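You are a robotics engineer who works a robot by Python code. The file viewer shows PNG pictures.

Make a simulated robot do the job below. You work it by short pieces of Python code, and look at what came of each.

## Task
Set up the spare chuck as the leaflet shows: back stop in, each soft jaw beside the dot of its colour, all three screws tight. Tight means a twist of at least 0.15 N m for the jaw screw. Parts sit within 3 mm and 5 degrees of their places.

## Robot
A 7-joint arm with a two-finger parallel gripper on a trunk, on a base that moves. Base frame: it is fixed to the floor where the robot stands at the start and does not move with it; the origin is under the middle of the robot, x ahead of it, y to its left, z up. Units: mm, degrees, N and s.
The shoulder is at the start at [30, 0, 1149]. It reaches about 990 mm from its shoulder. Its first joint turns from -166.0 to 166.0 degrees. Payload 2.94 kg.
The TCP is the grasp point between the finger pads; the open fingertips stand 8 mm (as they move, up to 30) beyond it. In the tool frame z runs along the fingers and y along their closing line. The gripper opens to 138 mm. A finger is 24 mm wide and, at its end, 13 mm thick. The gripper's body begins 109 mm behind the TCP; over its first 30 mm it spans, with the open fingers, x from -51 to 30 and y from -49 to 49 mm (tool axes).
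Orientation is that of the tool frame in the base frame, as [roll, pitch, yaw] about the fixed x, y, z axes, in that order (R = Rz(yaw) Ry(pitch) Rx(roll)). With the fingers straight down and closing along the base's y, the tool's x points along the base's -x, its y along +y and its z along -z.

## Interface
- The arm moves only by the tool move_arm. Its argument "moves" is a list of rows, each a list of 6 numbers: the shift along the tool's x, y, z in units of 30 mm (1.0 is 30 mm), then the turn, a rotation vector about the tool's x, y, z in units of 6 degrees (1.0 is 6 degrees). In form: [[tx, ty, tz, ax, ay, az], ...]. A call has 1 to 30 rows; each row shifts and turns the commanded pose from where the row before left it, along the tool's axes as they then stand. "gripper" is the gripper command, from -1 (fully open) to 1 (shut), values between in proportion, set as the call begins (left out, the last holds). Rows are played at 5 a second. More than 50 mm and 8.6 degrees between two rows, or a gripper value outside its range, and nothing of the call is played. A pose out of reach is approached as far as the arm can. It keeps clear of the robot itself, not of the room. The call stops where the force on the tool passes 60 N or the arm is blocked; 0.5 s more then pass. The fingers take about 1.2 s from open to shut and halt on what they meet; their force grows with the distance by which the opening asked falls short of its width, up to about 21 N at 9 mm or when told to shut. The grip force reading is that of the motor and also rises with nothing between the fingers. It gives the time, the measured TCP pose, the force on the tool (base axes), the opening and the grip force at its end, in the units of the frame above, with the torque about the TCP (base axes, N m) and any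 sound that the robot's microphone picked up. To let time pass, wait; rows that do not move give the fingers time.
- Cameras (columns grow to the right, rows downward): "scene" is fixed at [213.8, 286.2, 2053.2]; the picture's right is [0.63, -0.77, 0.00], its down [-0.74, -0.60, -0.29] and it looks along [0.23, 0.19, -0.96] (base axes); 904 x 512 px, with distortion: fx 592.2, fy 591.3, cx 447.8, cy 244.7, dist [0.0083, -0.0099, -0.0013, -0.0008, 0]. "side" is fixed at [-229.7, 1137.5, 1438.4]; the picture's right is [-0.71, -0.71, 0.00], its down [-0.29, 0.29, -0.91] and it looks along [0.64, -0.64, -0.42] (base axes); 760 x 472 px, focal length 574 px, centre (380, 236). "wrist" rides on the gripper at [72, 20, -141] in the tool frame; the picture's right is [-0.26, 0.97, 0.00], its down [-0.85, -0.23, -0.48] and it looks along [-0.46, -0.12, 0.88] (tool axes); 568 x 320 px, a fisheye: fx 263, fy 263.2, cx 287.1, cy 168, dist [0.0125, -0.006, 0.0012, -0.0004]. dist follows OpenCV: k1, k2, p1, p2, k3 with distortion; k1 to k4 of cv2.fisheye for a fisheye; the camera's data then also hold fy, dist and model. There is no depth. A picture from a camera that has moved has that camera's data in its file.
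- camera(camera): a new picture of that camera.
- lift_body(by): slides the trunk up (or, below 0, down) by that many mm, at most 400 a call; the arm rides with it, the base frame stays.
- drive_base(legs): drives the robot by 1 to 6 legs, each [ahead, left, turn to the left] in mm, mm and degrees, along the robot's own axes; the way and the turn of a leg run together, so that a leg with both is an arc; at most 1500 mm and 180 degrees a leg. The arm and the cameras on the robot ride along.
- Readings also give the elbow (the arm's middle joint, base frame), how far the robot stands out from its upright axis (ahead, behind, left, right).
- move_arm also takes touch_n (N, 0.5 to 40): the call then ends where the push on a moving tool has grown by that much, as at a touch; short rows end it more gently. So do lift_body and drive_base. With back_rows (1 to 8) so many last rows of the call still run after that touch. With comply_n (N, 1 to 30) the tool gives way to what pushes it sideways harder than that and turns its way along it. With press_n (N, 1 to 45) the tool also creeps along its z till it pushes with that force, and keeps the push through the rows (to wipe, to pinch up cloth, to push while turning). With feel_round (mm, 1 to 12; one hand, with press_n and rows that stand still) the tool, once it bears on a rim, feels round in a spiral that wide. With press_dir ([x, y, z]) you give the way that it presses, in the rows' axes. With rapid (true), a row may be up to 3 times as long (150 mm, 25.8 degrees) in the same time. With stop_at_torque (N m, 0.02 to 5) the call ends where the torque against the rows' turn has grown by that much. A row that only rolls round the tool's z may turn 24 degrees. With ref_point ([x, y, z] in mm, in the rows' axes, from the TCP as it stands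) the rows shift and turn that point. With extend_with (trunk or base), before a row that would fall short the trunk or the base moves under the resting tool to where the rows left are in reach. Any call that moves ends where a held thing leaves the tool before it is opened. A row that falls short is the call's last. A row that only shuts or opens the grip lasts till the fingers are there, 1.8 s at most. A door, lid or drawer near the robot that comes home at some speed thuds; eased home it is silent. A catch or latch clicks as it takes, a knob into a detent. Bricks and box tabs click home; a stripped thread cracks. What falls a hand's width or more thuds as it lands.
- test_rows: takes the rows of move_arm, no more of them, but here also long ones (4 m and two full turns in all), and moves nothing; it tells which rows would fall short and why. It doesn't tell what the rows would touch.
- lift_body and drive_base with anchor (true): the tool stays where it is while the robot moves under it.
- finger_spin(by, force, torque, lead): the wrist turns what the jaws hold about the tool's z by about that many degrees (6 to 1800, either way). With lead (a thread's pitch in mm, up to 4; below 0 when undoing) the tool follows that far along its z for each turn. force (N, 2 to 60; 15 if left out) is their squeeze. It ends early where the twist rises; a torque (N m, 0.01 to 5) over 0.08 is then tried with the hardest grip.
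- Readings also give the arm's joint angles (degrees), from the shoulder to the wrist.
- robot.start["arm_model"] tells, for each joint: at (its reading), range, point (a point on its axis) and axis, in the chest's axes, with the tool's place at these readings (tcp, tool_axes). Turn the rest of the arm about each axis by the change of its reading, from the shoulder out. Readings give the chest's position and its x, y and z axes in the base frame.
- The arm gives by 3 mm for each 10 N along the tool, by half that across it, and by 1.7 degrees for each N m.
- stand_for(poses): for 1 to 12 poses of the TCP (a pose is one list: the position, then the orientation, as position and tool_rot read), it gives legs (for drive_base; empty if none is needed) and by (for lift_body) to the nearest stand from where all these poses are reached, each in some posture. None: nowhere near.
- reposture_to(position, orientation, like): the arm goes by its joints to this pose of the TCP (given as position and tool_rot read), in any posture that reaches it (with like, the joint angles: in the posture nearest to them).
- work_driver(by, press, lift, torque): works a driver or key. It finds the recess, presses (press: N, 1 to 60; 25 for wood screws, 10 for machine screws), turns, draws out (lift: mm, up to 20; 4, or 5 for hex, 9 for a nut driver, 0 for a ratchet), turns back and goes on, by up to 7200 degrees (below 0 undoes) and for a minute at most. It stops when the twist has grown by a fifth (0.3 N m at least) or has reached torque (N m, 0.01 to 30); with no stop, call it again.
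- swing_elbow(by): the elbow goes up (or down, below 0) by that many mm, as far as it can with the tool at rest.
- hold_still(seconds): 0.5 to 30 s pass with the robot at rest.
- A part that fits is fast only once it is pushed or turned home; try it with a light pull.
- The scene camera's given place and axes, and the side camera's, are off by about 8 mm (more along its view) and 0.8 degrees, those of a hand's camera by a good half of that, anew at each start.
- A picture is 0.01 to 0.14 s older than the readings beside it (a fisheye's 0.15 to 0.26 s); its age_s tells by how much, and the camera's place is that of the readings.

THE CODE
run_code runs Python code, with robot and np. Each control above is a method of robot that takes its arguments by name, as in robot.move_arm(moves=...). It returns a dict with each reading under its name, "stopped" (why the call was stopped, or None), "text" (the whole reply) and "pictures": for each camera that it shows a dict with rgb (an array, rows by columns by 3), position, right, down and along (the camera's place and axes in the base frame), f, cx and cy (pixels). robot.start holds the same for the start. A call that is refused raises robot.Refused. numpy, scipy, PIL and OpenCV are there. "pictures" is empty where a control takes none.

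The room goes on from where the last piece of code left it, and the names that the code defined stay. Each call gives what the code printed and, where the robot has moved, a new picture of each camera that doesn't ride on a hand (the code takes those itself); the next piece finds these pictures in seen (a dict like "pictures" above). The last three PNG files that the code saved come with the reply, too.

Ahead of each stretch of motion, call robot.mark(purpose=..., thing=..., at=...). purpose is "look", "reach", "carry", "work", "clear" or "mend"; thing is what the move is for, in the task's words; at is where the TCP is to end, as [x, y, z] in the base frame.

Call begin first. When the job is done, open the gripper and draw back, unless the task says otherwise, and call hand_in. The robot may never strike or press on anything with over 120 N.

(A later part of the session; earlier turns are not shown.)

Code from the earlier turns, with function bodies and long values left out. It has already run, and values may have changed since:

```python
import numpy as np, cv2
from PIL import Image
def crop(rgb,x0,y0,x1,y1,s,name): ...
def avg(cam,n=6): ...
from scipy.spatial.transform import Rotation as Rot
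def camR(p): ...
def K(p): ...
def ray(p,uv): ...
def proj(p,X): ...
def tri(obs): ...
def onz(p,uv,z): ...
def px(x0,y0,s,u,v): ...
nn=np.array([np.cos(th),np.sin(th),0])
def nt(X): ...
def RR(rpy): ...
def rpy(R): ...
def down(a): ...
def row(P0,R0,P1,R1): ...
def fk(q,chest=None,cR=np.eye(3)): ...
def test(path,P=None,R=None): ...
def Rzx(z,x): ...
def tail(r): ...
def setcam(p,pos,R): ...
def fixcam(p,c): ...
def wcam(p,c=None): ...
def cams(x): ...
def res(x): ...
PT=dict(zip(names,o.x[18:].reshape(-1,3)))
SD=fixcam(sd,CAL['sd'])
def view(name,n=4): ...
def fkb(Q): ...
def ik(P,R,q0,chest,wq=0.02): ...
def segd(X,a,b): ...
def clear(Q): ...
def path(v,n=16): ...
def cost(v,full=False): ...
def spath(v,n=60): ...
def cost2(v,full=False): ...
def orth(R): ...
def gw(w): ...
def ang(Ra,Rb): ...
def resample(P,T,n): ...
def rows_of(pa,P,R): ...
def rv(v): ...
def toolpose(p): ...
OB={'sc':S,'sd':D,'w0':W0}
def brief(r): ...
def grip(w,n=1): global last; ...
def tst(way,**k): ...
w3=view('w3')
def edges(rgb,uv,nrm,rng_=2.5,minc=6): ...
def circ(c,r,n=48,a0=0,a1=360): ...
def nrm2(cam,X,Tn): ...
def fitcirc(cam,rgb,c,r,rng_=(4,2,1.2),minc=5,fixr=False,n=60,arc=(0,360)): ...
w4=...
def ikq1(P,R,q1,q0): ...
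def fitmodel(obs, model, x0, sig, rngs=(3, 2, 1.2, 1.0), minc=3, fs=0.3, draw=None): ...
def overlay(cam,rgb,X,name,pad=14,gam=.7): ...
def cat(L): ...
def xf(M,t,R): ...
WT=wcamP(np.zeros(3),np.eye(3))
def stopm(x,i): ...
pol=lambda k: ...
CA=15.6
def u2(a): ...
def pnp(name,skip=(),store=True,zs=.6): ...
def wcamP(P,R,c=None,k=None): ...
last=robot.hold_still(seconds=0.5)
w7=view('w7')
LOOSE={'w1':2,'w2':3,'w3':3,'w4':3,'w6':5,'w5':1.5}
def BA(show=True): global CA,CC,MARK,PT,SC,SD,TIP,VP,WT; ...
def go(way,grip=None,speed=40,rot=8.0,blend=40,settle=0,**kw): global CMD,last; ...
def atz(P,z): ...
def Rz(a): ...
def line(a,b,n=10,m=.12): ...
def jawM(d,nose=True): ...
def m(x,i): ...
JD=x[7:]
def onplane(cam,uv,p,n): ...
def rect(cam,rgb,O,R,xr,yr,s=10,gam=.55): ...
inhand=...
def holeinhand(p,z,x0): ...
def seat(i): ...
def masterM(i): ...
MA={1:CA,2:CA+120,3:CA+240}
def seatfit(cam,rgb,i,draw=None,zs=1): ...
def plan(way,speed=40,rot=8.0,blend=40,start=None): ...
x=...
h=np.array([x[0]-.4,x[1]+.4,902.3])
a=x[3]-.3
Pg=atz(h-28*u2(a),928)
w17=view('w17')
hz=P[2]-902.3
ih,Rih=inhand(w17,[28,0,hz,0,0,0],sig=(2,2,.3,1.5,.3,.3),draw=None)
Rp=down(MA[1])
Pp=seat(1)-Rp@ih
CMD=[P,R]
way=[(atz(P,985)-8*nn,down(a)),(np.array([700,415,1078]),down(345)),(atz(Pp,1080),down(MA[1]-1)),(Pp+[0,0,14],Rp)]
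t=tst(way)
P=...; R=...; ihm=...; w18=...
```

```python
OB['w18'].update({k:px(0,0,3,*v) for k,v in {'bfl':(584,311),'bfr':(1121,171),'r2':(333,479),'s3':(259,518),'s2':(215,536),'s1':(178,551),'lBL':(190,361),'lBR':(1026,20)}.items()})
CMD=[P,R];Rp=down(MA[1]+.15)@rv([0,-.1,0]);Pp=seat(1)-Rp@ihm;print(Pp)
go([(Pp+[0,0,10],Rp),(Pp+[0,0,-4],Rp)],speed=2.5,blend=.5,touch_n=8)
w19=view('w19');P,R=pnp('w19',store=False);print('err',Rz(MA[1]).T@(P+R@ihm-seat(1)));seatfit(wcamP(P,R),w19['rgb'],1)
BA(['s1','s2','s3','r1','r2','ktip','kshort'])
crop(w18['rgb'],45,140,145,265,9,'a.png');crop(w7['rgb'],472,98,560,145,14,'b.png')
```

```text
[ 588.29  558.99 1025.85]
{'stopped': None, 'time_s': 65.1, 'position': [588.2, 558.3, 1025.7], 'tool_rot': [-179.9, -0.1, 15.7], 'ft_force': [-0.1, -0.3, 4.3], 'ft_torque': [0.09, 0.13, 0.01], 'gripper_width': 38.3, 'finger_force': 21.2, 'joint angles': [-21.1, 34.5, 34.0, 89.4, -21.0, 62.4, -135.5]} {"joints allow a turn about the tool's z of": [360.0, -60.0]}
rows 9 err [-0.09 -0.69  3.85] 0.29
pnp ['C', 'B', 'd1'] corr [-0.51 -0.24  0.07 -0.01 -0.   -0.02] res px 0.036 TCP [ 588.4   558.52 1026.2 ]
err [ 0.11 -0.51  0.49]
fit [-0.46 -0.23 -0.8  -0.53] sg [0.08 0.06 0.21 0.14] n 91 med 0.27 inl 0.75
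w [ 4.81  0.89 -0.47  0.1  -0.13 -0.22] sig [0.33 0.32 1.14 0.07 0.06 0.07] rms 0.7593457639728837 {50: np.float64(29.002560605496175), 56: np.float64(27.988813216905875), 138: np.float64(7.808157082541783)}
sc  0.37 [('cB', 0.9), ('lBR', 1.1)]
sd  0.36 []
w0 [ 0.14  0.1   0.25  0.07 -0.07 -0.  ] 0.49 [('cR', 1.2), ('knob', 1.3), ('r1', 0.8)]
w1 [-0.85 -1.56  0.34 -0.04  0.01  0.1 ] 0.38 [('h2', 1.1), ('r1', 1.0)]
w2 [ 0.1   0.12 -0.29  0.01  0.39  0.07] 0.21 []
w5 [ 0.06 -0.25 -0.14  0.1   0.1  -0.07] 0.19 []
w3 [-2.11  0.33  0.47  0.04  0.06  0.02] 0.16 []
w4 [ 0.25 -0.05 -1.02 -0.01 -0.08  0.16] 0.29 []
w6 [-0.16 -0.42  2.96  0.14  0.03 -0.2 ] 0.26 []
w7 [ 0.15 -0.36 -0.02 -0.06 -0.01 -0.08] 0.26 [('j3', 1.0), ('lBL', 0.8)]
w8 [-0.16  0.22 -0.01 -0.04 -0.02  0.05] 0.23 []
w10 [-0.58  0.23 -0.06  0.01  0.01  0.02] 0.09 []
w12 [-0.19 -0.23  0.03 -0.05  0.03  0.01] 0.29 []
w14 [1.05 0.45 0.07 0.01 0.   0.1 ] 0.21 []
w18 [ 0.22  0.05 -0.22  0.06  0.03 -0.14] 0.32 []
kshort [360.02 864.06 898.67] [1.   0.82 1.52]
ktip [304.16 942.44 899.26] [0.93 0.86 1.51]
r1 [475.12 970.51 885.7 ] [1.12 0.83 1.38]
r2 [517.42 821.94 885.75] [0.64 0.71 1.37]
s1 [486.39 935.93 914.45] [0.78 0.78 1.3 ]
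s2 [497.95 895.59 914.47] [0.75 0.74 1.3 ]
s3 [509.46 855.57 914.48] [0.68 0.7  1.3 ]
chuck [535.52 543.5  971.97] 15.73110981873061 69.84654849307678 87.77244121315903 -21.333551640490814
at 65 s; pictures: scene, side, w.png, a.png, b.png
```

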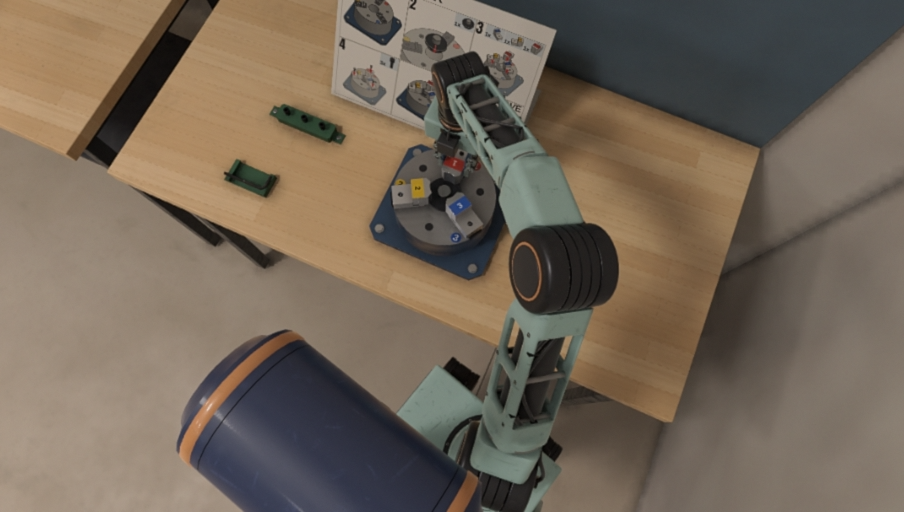

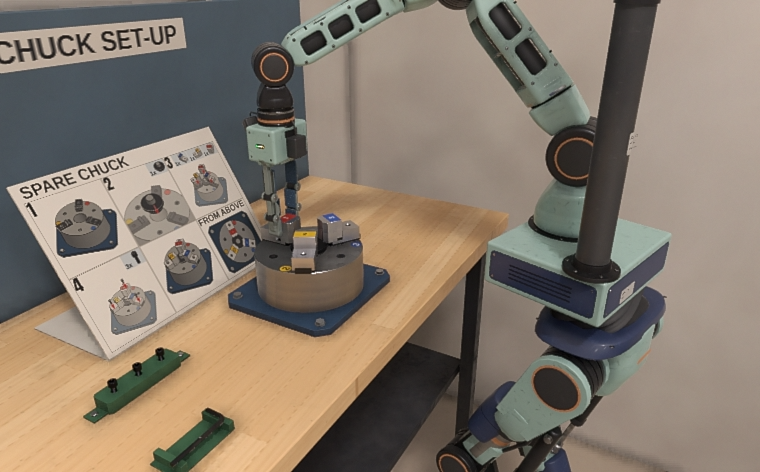

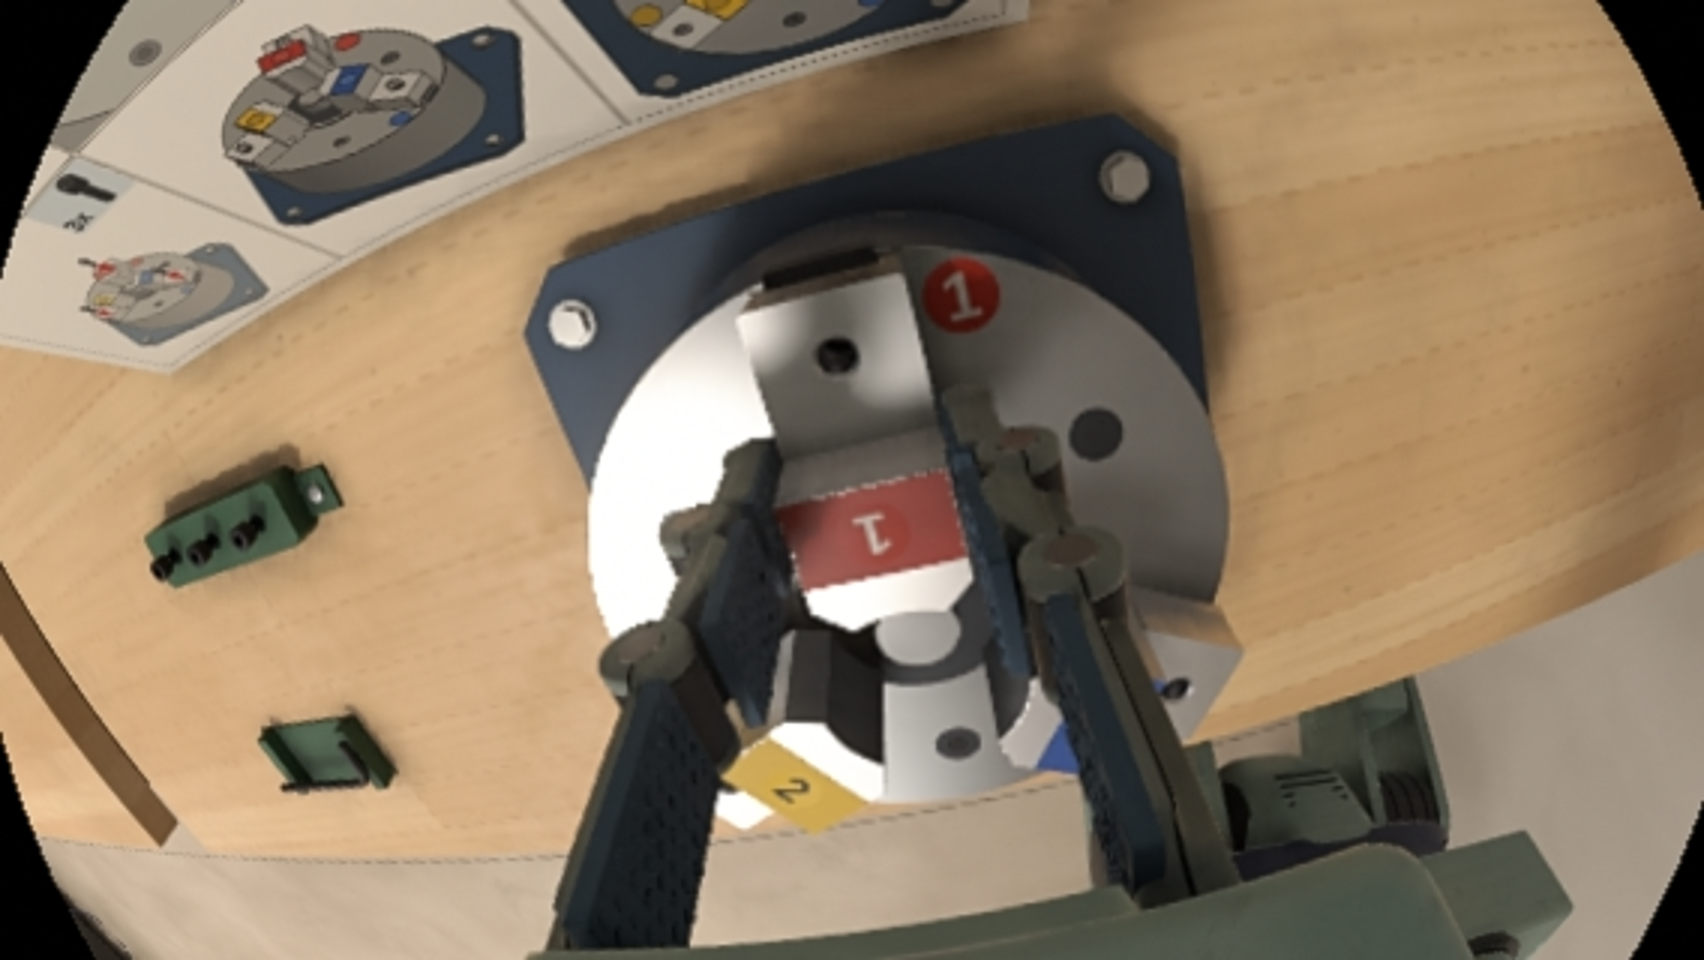

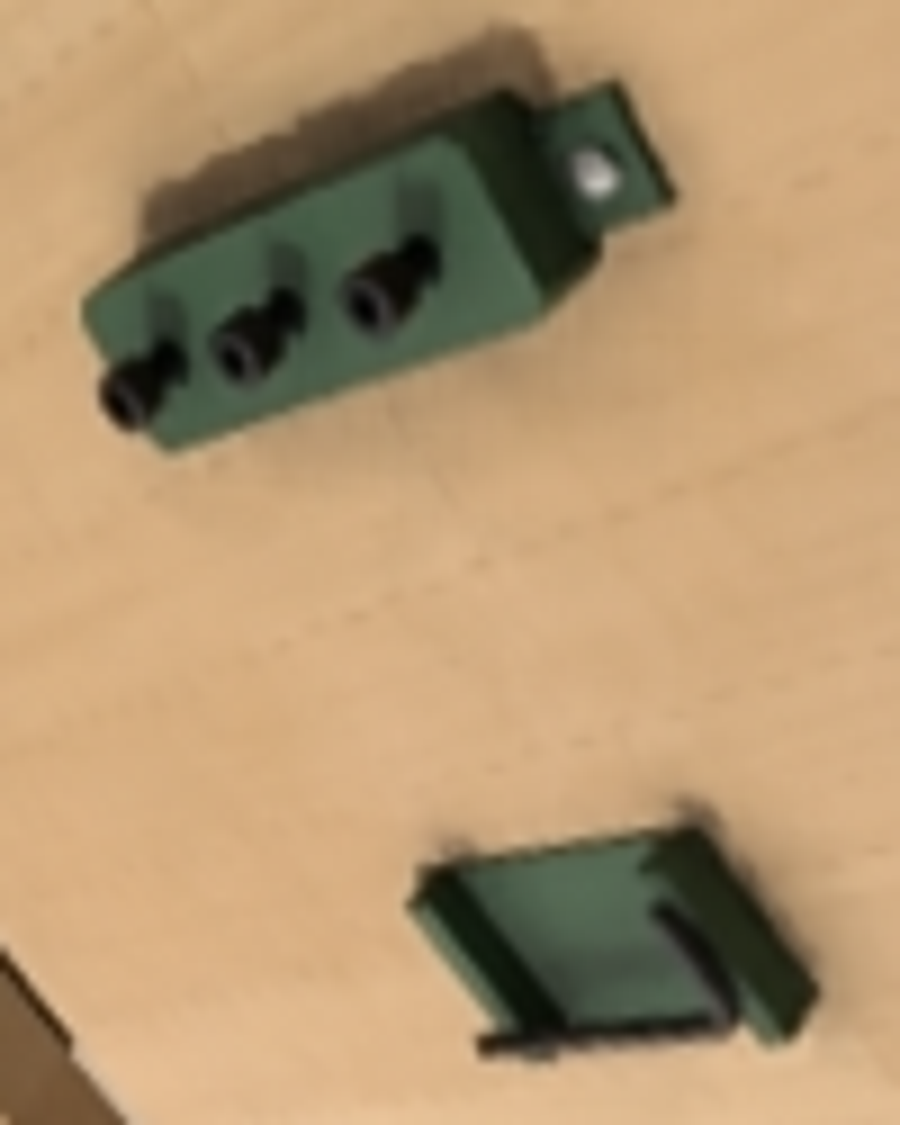

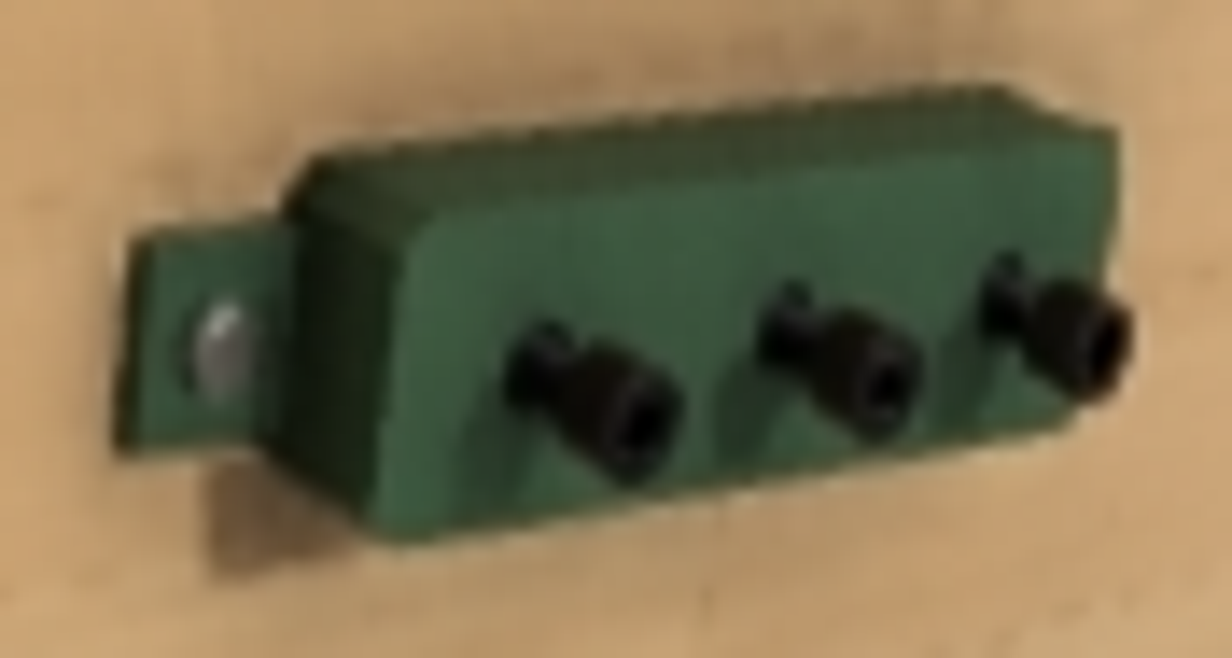

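```python
CMD=[P-[0,0,3.5],R]
robot.mark(purpose='clear',thing='red soft jaw',at=[588,558,1085])
grip(54)
go([(atz(P,1085),Rp)],speed=35)
robot.mark(purpose='reach',thing='jaw screw',at=[408,868,1085])
last=robot.drive_base(legs=[[-178,310,0]]);print(last['text'])
ch=np.array(last['chest position'])
w20=view('w20');LOOSE['w20']=3
# finger outline on its side face
Rf=np.array([[0,1,0],[0,0,1],[1,0,0.]]).T
Image.fromarray(np.vstack([rect(WT,v['rgb'],np.array([12,0,0]),Rf,(-55,55),(-20,38),10,.8) for v in (w3,w4)])).save('a.png')
```

```text
{'stopped': None, 'time_s': 66.5, 'position': [588.3, 558.4, 1025.9], 'tool_rot': [180.0, -0.2, 15.7], 'ft_force': [-0.7, 0.3, -0.3], 'ft_torque': [-0.01, 0.02, 0.01], 'gripper_width': 53.6, 'finger_force': 0.0, 'joint angles': [-21.2, 34.4, 34.0, 89.4, -21.1, 62.6, -135.4]} {'mean force': [-0.14, 0.03, -0.57], "joints allow a turn about the tool's z of": [360.0, -60.0]}
{'stopped': None, 'time_s': 67.5, 'position': [587.7, 558.7, 1085.0], 'tool_rot': [179.8, 0.2, 15.7], 'ft_force': [0.7, -0.3, -0.4], 'ft_torque': [0.03, -0.01, -0.03], 'gripper_width': 53.6, 'finger_force': 0.1, 'joint angles': [-20.4, 31.2, 35.8, 84.1, -18.7, 71.0, -137.2]} {"joints allow a turn about the tool's z of": [360.0, -60.0]}
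rows 3 err [-0.7   0.18  0.  ] 0.28
time_s: 70.6
position: [411.1, 868.4, 1084.7]
tool_rot: [179.7, 0.1, 15.6]
ft_force: [-0.3, 0.6, -0.7]
ft_torque: [-0.05, 0.01, -0.02]
gripper_width: 53.6
finger_force: 0.0
joint angles: [-20.5, 31.3, 35.7, 84.0, -18.8, 71.0, -137.2]
elbow: [223.1, 587.8, 1441.7]
trunk travel left (down, up): [-369.0, 84.0]
robot x, y, heading: [1.4, 495.5, -0.3]
stands out: [505.0, 283.0, 432.0, 283.0]
chest position: [2.6, 494.5, 1149.4]
chest axes: [[1.0, -0.0025, 0.0004], [0.0025, 1.0, -0.0007], [-0.0004, 0.0007, 1.0]]
at 71 s; pictures: scene, side, w.png, a.png
```

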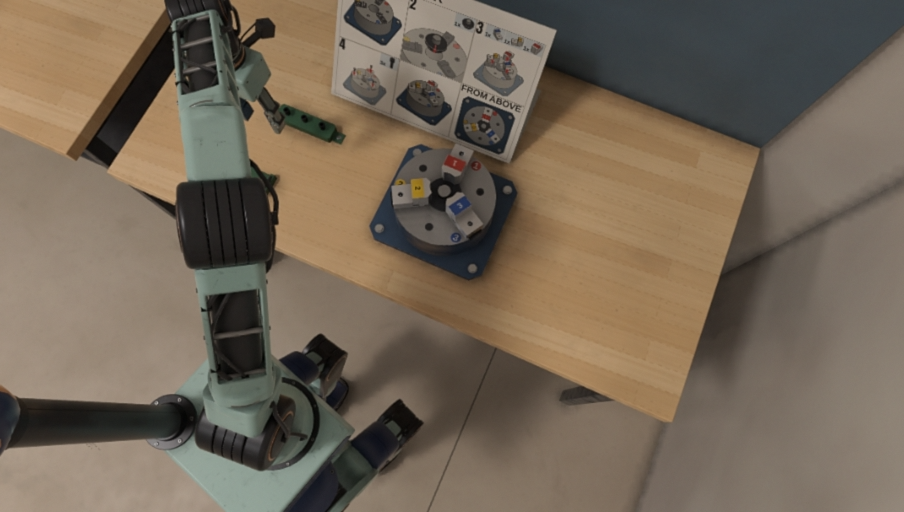

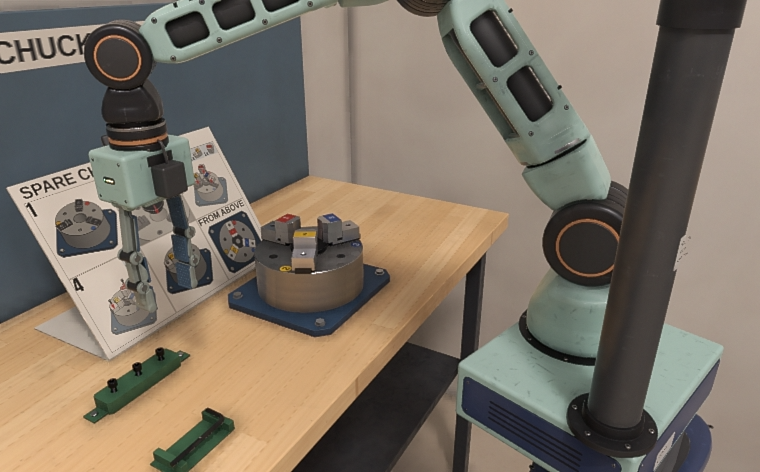

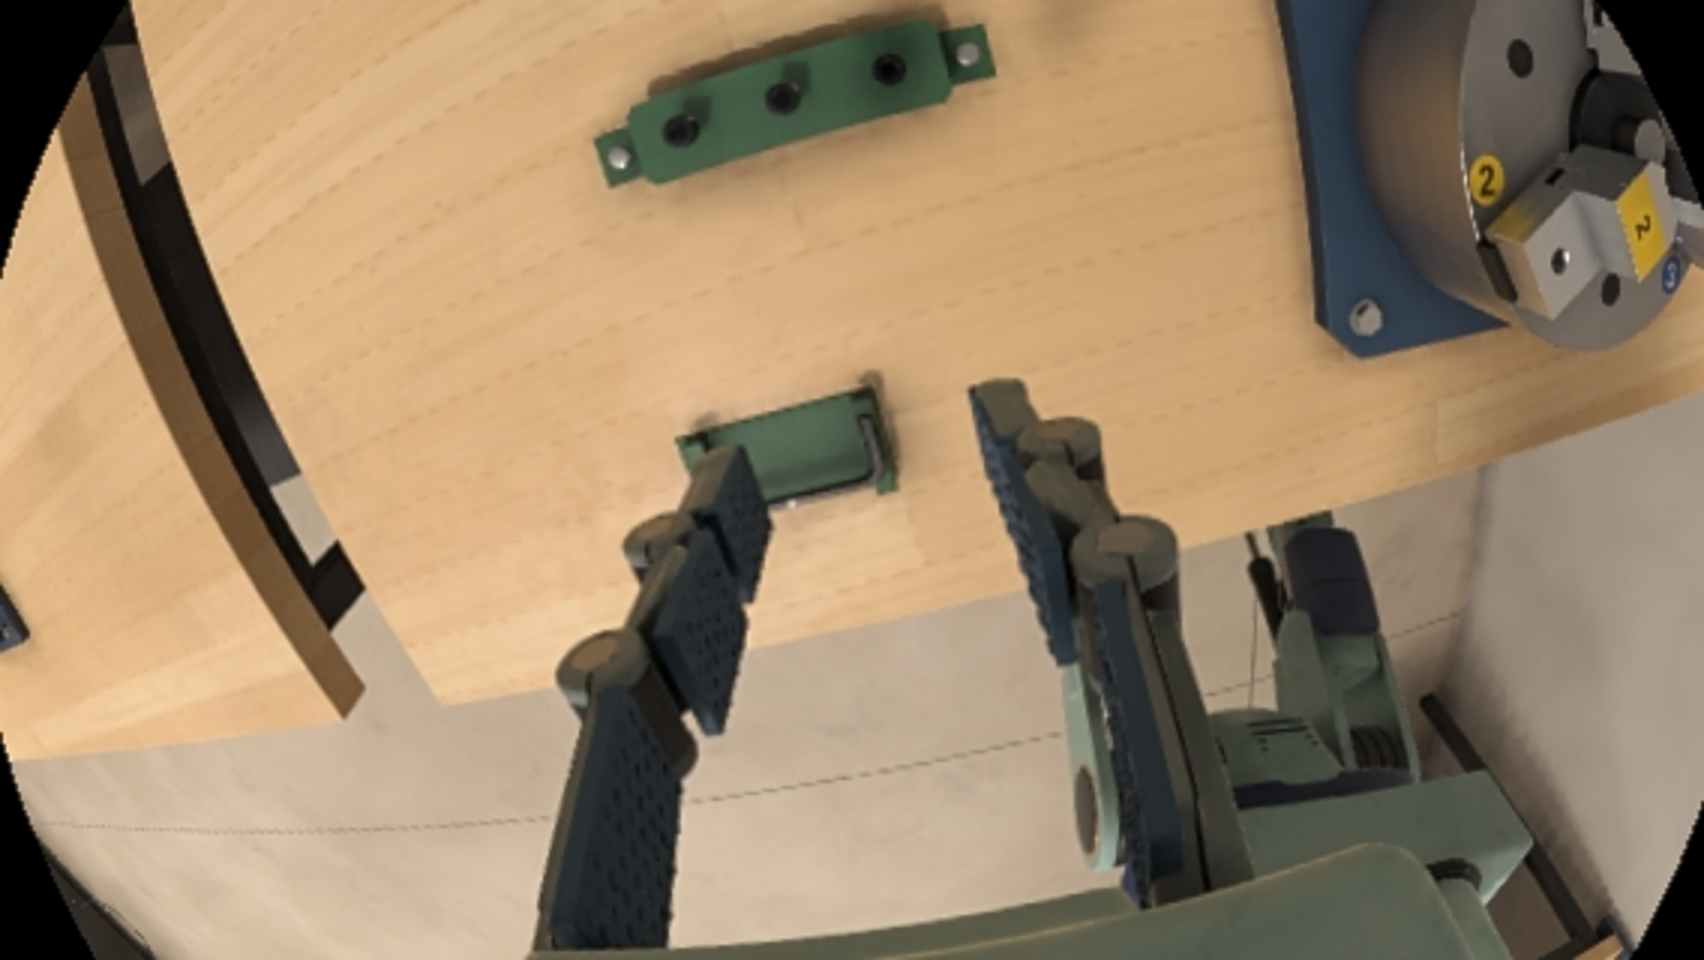

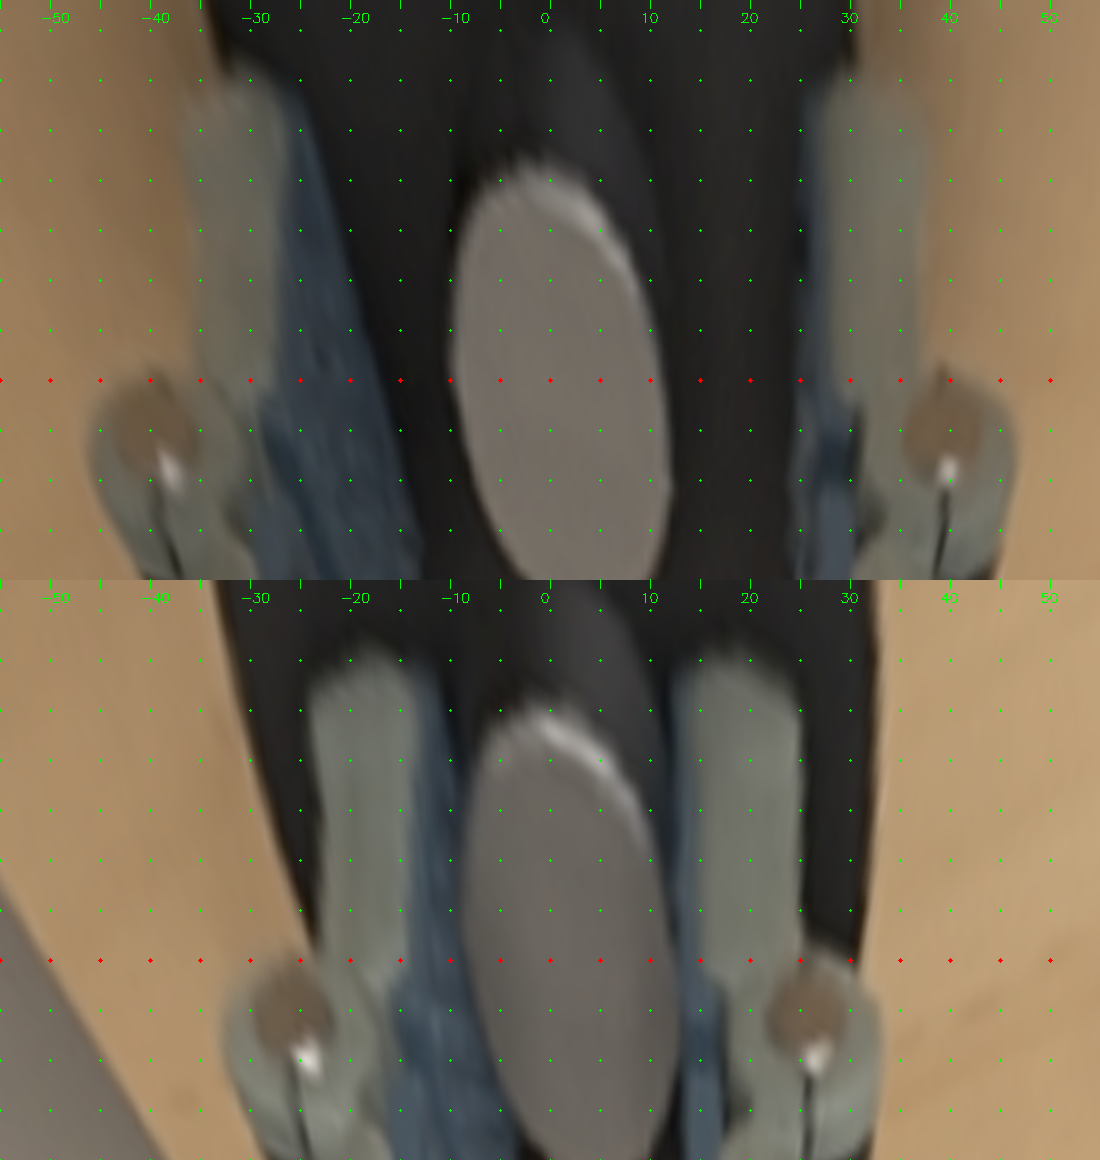

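```python
pnp('w20')
OB['w20'].update({k:px(0,0,3,*v) for k,v in {'s1':(680,131),'s2':(782,98),'s3':(889,69),'r1':(619,157),'r2':(967,54),'bnl':(1371,318),'cL':(441,707),'kshort':(865,417)}.items()})
BA(['s1','s2','s3','r1','r2'])
MA={1:CA,2:CA+120,3:CA+240}
W20=wcamP(*VP['w20'])
for k in ('s1','s2','s3'): print(fitcirc(W20,w20['rgb'],PT[k],6.5,rng_=(1.5,1)))
sd3=avg('side',4)
def screwM(c,L=25): return cat([circ(c,6.5,24),circ(c-[0,0,8],6.5,24),circ(c-[0,0,16],4.5,16)])
overlay(SD,sd3['rgb'],np.vstack([screwM(PT[k])[0] for k in('s1','s2','s3')]),'a.png')
E=7.0;PHI=55
Rs=down(MA[3]+PHI);Pg=PT['s3']-Rs@np.array([-E,0,0])
CMD=list(toolpose(w20))
way=[(atz(Pg,1010),Rs),(atz(Pg,958),Rs)];t=tst(way);print(t)
if 'every' in t:
    robot.mark(purpose='reach',thing='jaw screw',at=list(atz(Pg,931)))
    go(way,grip=25,settle=2,blend=25)
    w21=view('w21');P,R=toolpose(w21);W21=wcamP(P,R)
    overlay(W21,w21['rgb'],np.vstack([screwM(PT[k])[0] for k in('s2','s3')]),'b.png',gam=.5)
```

```text
numpy/_core/fromnumeric.py:3860: RuntimeWarning: Mean of empty slice.
  return _methods._mean(a, axis=axis, dtype=dtype,
numpy/_core/_methods.py:144: RuntimeWarning: invalid value encountered in scalar divide
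  ret = ret.dtype.type(ret / rcount)
pnp ['A', 'C', 'd2'] corr [ 1.36 -3.    0.56 -0.12  0.1   0.06] res px 0.11879999999999999 TCP [ 412.2   865.22 1085.42]
w [ 4.84  0.89 -0.46  0.1  -0.12 -0.21] sig [0.32 0.32 1.13 0.07 0.06 0.07] rms 0.7760248269656824 {50: np.float64(29.102632016702536), 56: np.float64(28.0837493711494), 138: np.float64(7.817914129922022)}
sc  0.36 [('cB', 0.9), ('lBR', 1.1)]
sd  0.39 []
w0 [ 0.07  0.08  0.29  0.06 -0.06 -0.  ] 0.49 [('cR', 1.2), ('knob', 1.3), ('r1', 0.9)]
w1 [-0.81 -1.5   0.31 -0.03  0.01  0.1 ] 0.4 [('h2', 1.1), ('r1', 1.2)]
w2 [ 0.02  0.12 -0.35  0.01  0.39  0.08] 0.21 []
w5 [ 0.05 -0.22 -0.16  0.11  0.09 -0.06] 0.19 []
w3 [-2.19  0.35  0.39  0.04  0.06  0.03] 0.16 []
w4 [ 0.19 -0.04 -1.07 -0.01 -0.08  0.17] 0.29 []
w6 [-0.16 -0.39  2.94  0.14  0.   -0.2 ] 0.26 []
w7 [ 0.16 -0.32 -0.03 -0.06 -0.02 -0.08] 0.27 [('j3', 1.0)]
w8 [-0.15  0.28  0.   -0.03 -0.02  0.06] 0.23 []
w10 [-0.61  0.27 -0.08  0.01 -0.    0.02] 0.1 []
w12 [-0.16 -0.25  0.01 -0.05  0.03  0.01] 0.28 []
w14 [1.01 0.5  0.09 0.01 0.   0.1 ] 0.21 []
w18 [ 0.23  0.12 -0.18  0.08  0.03 -0.13] 0.34 []
w20 [ 0.51 -3.19 -0.02 -0.18  0.11 -0.09] 0.36 [('bnl', 1.0), ('r2', 0.9)]
r1 [476.16 970.56 885.13] [0.88 0.78 1.34]
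r2 [517.72 822.58 885.2 ] [0.64 0.64 1.34]
s1 [486.51 936.2  914.36] [0.71 0.73 1.29]
s2 [497.99 896.05 914.36] [0.68 0.69 1.29]
s3 [509.46 855.9  914.37] [0.63 0.65 1.29]
chuck [535.51 543.57 971.93] 15.726433548614134 69.85839175498855 87.78652974773472 -21.334241690811627
(array([486.52, 935.64, 914.36]), np.float64(6.79), 51, 0.23)
(array([497.59, 896.73, 914.36]), np.float64(6.04), 46, 0.12)
(array([509.1 , 855.83, 914.37]), np.float64(6.32), 60, 0.07)
a.png origin 92 333 scale 12
every row is in reach
{'stopped': None, 'time_s': 73.3, 'position': [512.7, 850.5, 958.1], 'tool_rot': [179.8, 0.1, -49.5], 'ft_force': [-1.1, -0.2, 0.2], 'ft_torque': [0.03, -0.05, 0.0], 'gripper_width': 24.7, 'finger_force': 0.1, 'joint angles': [-25.8, 46.7, 18.3, 74.8, -15.0, 61.0, -84.6]} {'mean force': [0.34, 0.04, -0.47], "joints allow a turn about the tool's z of": [290.0, -100.0]}
rows 13 err [-1.32 -0.09  0.1 ] 0.32
b.png origin 259 124 scale 12
at 73 s; pictures: scene, side, a.png, w.png, b.png
```

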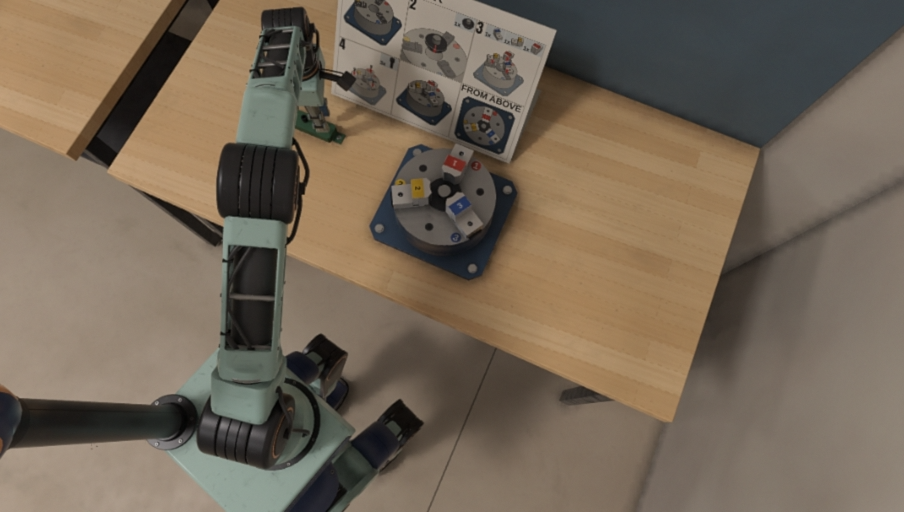

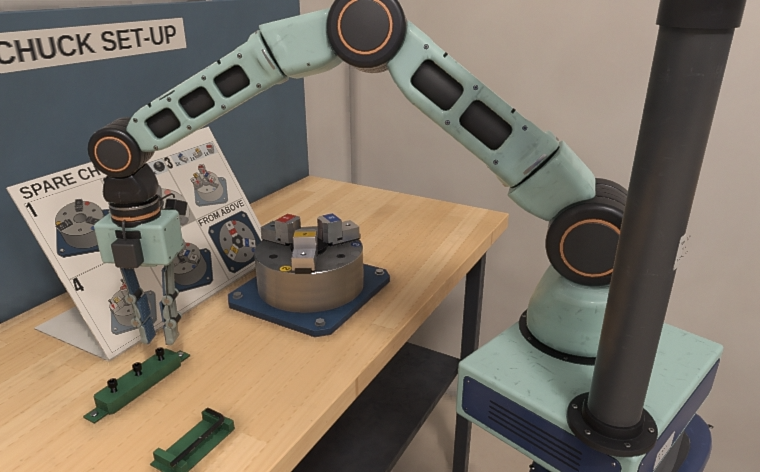

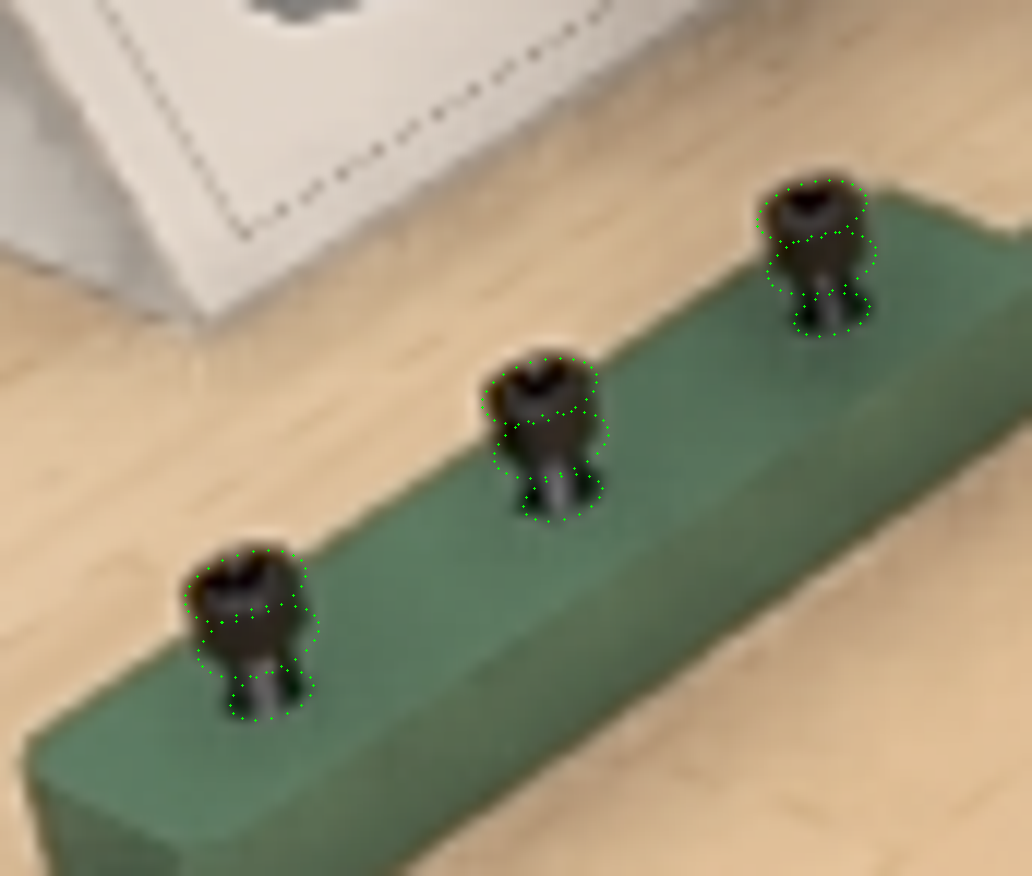

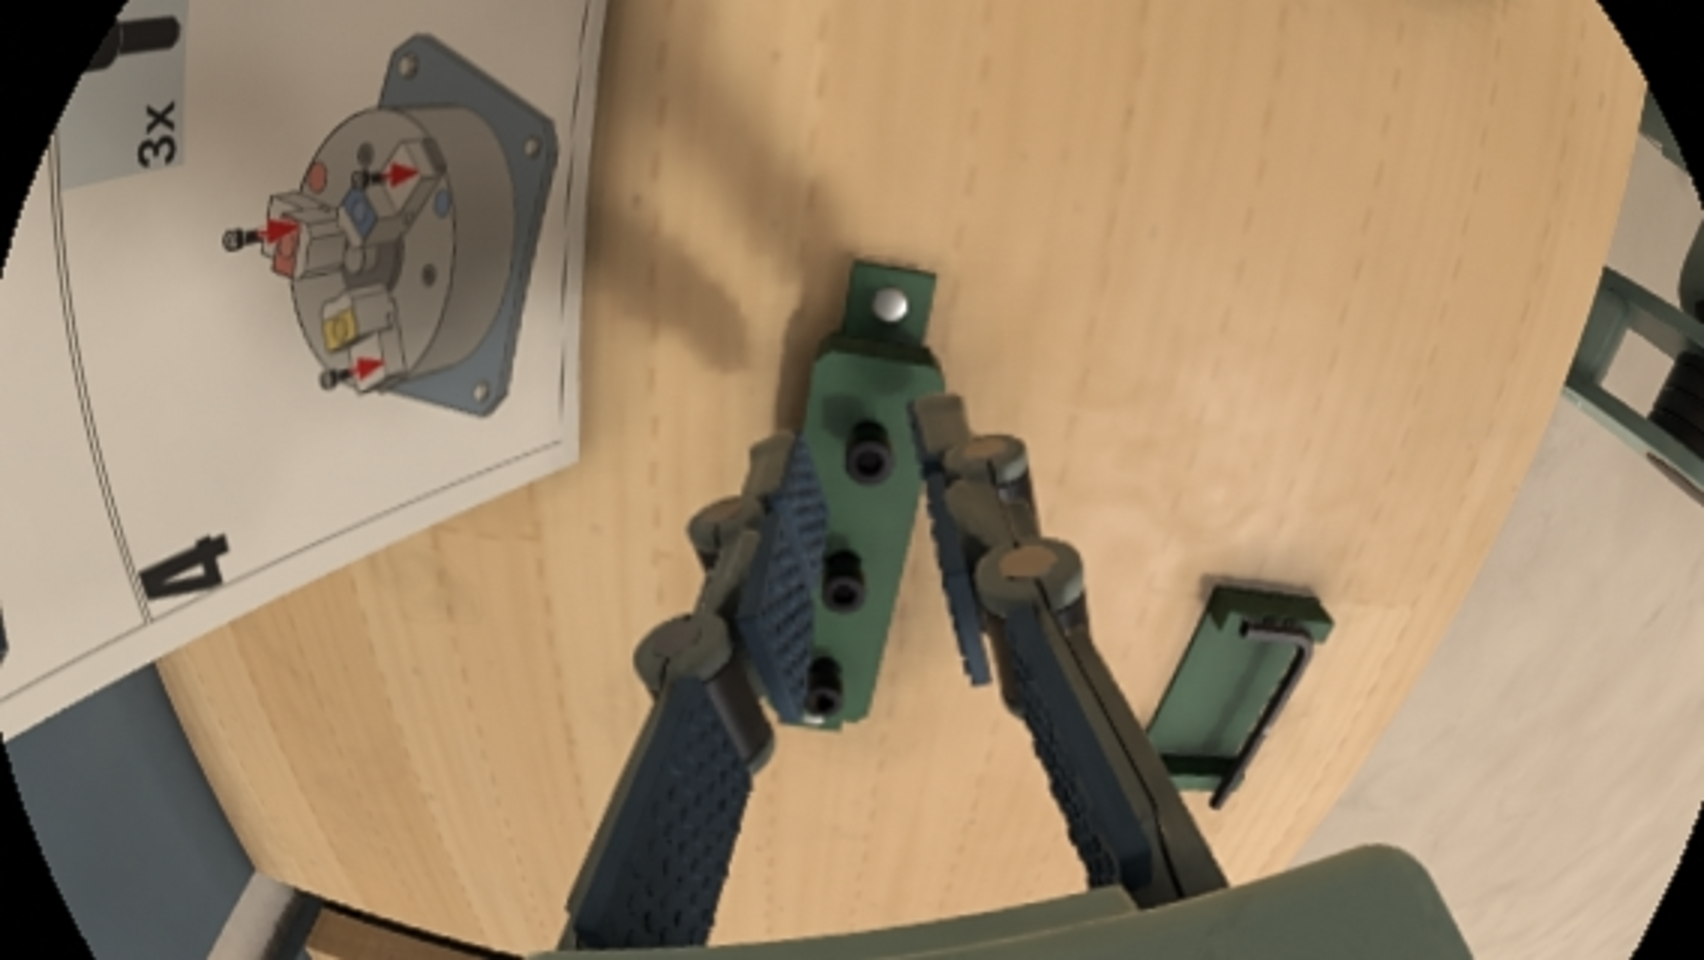

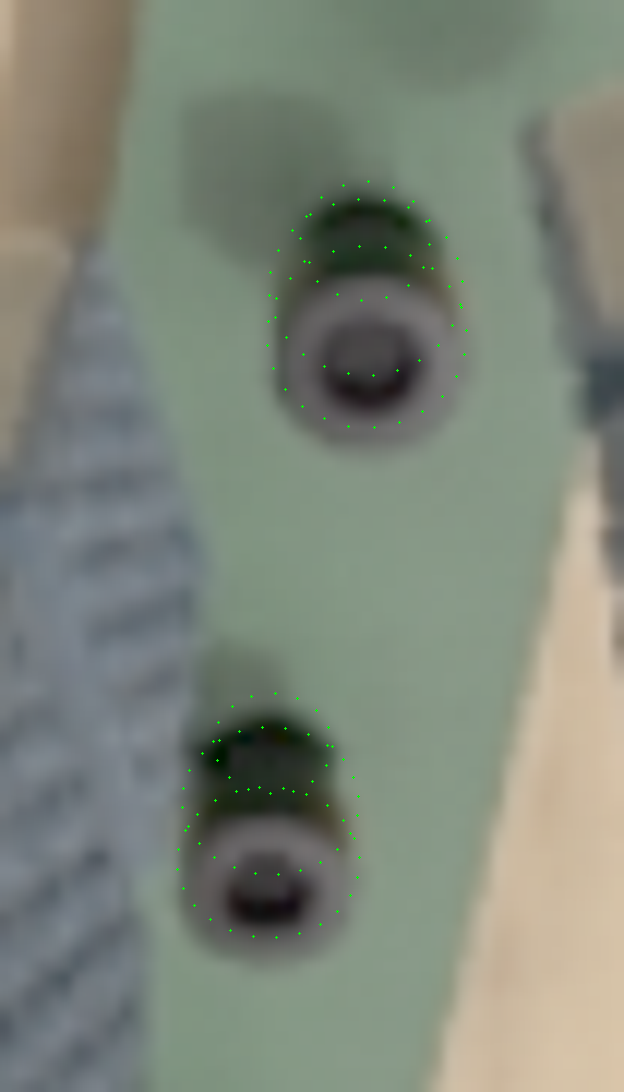

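```python
OB['w21']={'s3':px(259,124,12,370,362),'s2':px(259,124,12,268,889),'s1':px(0,0,3,822,699),'r2':px(0,0,3,890,306),'lBL':px(0,0,3,578,461),'ktip':px(0,0,3,1214,806),'kshort':px(0,0,3,1243,629)}
BA(['s1','s2','s3','r2']);MA={1:CA,2:CA+120,3:CA+240}
CMD=list(VP['w21']);W21=wcamP(*CMD);c=onz(W21,OB['w21']['s3'],PT['s3'][2])
Pg=atz(c-Rs@np.array([-E,0,0]),931);print(c,Pg)
go([(atz(Pg,948),Rs),(Pg,Rs)],speed=12,settle=1)
assert not last['stopped']
grip(0,2)
w22=view('w22');P,R=toolpose(w22);W22=wcamP(P,R);print(P)
overlay(W22,w22['rgb'],np.vstack([screwM(PT[k])[0] for k in('s3',)]),'b.png',gam=.5,pad=30)
```

```text
w [ 4.95  0.9  -0.52  0.1  -0.11 -0.19] sig [0.31 0.31 1.13 0.07 0.06 0.07] rms 0.7760691486091393 {50: np.float64(29.203598558232287), 56: np.float64(28.247858481257335), 138: np.float64(7.829885924890435)}
sc  0.36 [('cB', 0.9), ('lBR', 1.1)]
sd  0.39 []
w0 [-0.05  0.08  0.3   0.06 -0.06 -0.01] 0.5 [('cR', 1.2), ('knob', 1.3), ('r1', 0.9)]
w1 [-0.88 -1.46  0.35 -0.04  0.01  0.1 ] 0.4 [('h2', 1.1), ('r1', 1.2)]
w2 [ 0.01  0.11 -0.38  0.01  0.4   0.08] 0.21 []
w5 [ 0.08 -0.18 -0.12  0.1   0.09 -0.06] 0.22 []
w3 [-2.21  0.37  0.33  0.05  0.07  0.04] 0.16 []
w4 [ 0.18 -0.03 -1.1  -0.01 -0.07  0.18] 0.29 []
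w6 [-0.14 -0.32  3.03  0.11 -0.02 -0.2 ] 0.27 []
w7 [ 0.2  -0.23  0.05 -0.08 -0.04 -0.08] 0.28 [('j3', 1.0)]
w8 [-0.16  0.45  0.03 -0.03 -0.03  0.06] 0.23 []
w10 [-0.63  0.37 -0.04  0.01 -0.    0.02] 0.1 []
w12 [-0.09 -0.25  0.01 -0.05  0.03  0.01] 0.28 []
w14 [0.91 0.57 0.16 0.03 0.01 0.1 ] 0.22 []
w18 [ 0.17  0.23 -0.1   0.14  0.03 -0.12] 0.39 [('r2', 0.9)]
w20 [ 0.28 -2.77  0.04 -0.19  0.14 -0.1 ] 0.32 [('bnl', 0.9)]
w21 [ 0.11 -0.53 -0.38 -0.02  0.   -0.  ] 0.31 []
r2 [518.01 822.91 885.29] [0.5  0.55 1.33]
s1 [486.59 936.58 914.76] [0.56 0.65 1.28]
s2 [497.77 896.48 914.78] [0.52 0.62 1.28]
s3 [509.19 856.25 914.79] [0.49 0.57 1.28]
chuck [535.49 543.72 971.99] 15.717767142115278 69.8907198463256 87.82417177295552 -21.33678205339106
[508.8  856.41 914.79] [513.37 851.1  931.  ]
{'stopped': None, 'time_s': 74.6, 'position': [515.1, 850.2, 930.6], 'tool_rot': [179.8, 0.1, -49.4], 'ft_force': [0.7, 0.7, 0.7], 'ft_torque': [0.03, 0.03, 0.0], 'gripper_width': 24.7, 'finger_force': 0.2, 'joint angles': [-26.0, 49.0, 17.9, 75.5, -15.7, 58.0, -84.2]} {"joints allow a turn about the tool's z of": [300.0, -110.0]}
rows 5 err [ 1.73 -0.9  -0.4 ] 0.26
{'stopped': None, 'time_s': 75.3, 'position': [515.2, 850.2, 930.5], 'tool_rot': [179.9, 0.0, -48.9], 'ft_force': [0.1, 0.3, 0.0], 'ft_torque': [0.04, 0.04, 0.0], 'gripper_width': 12.8, 'finger_force': 21.0, 'joint angles': [-26.0, 49.0, 18.0, 75.5, -15.8, 58.1, -84.7]} {'mean force': [0.02, 0.02, -0.08], "joints allow a turn about the tool's z of": [300.0, -110.0]}
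[515.03 850.99 931.35]
b.png origin 252 124 scale 13
at 75 s; pictures: scene, side, w.png, b.png
```

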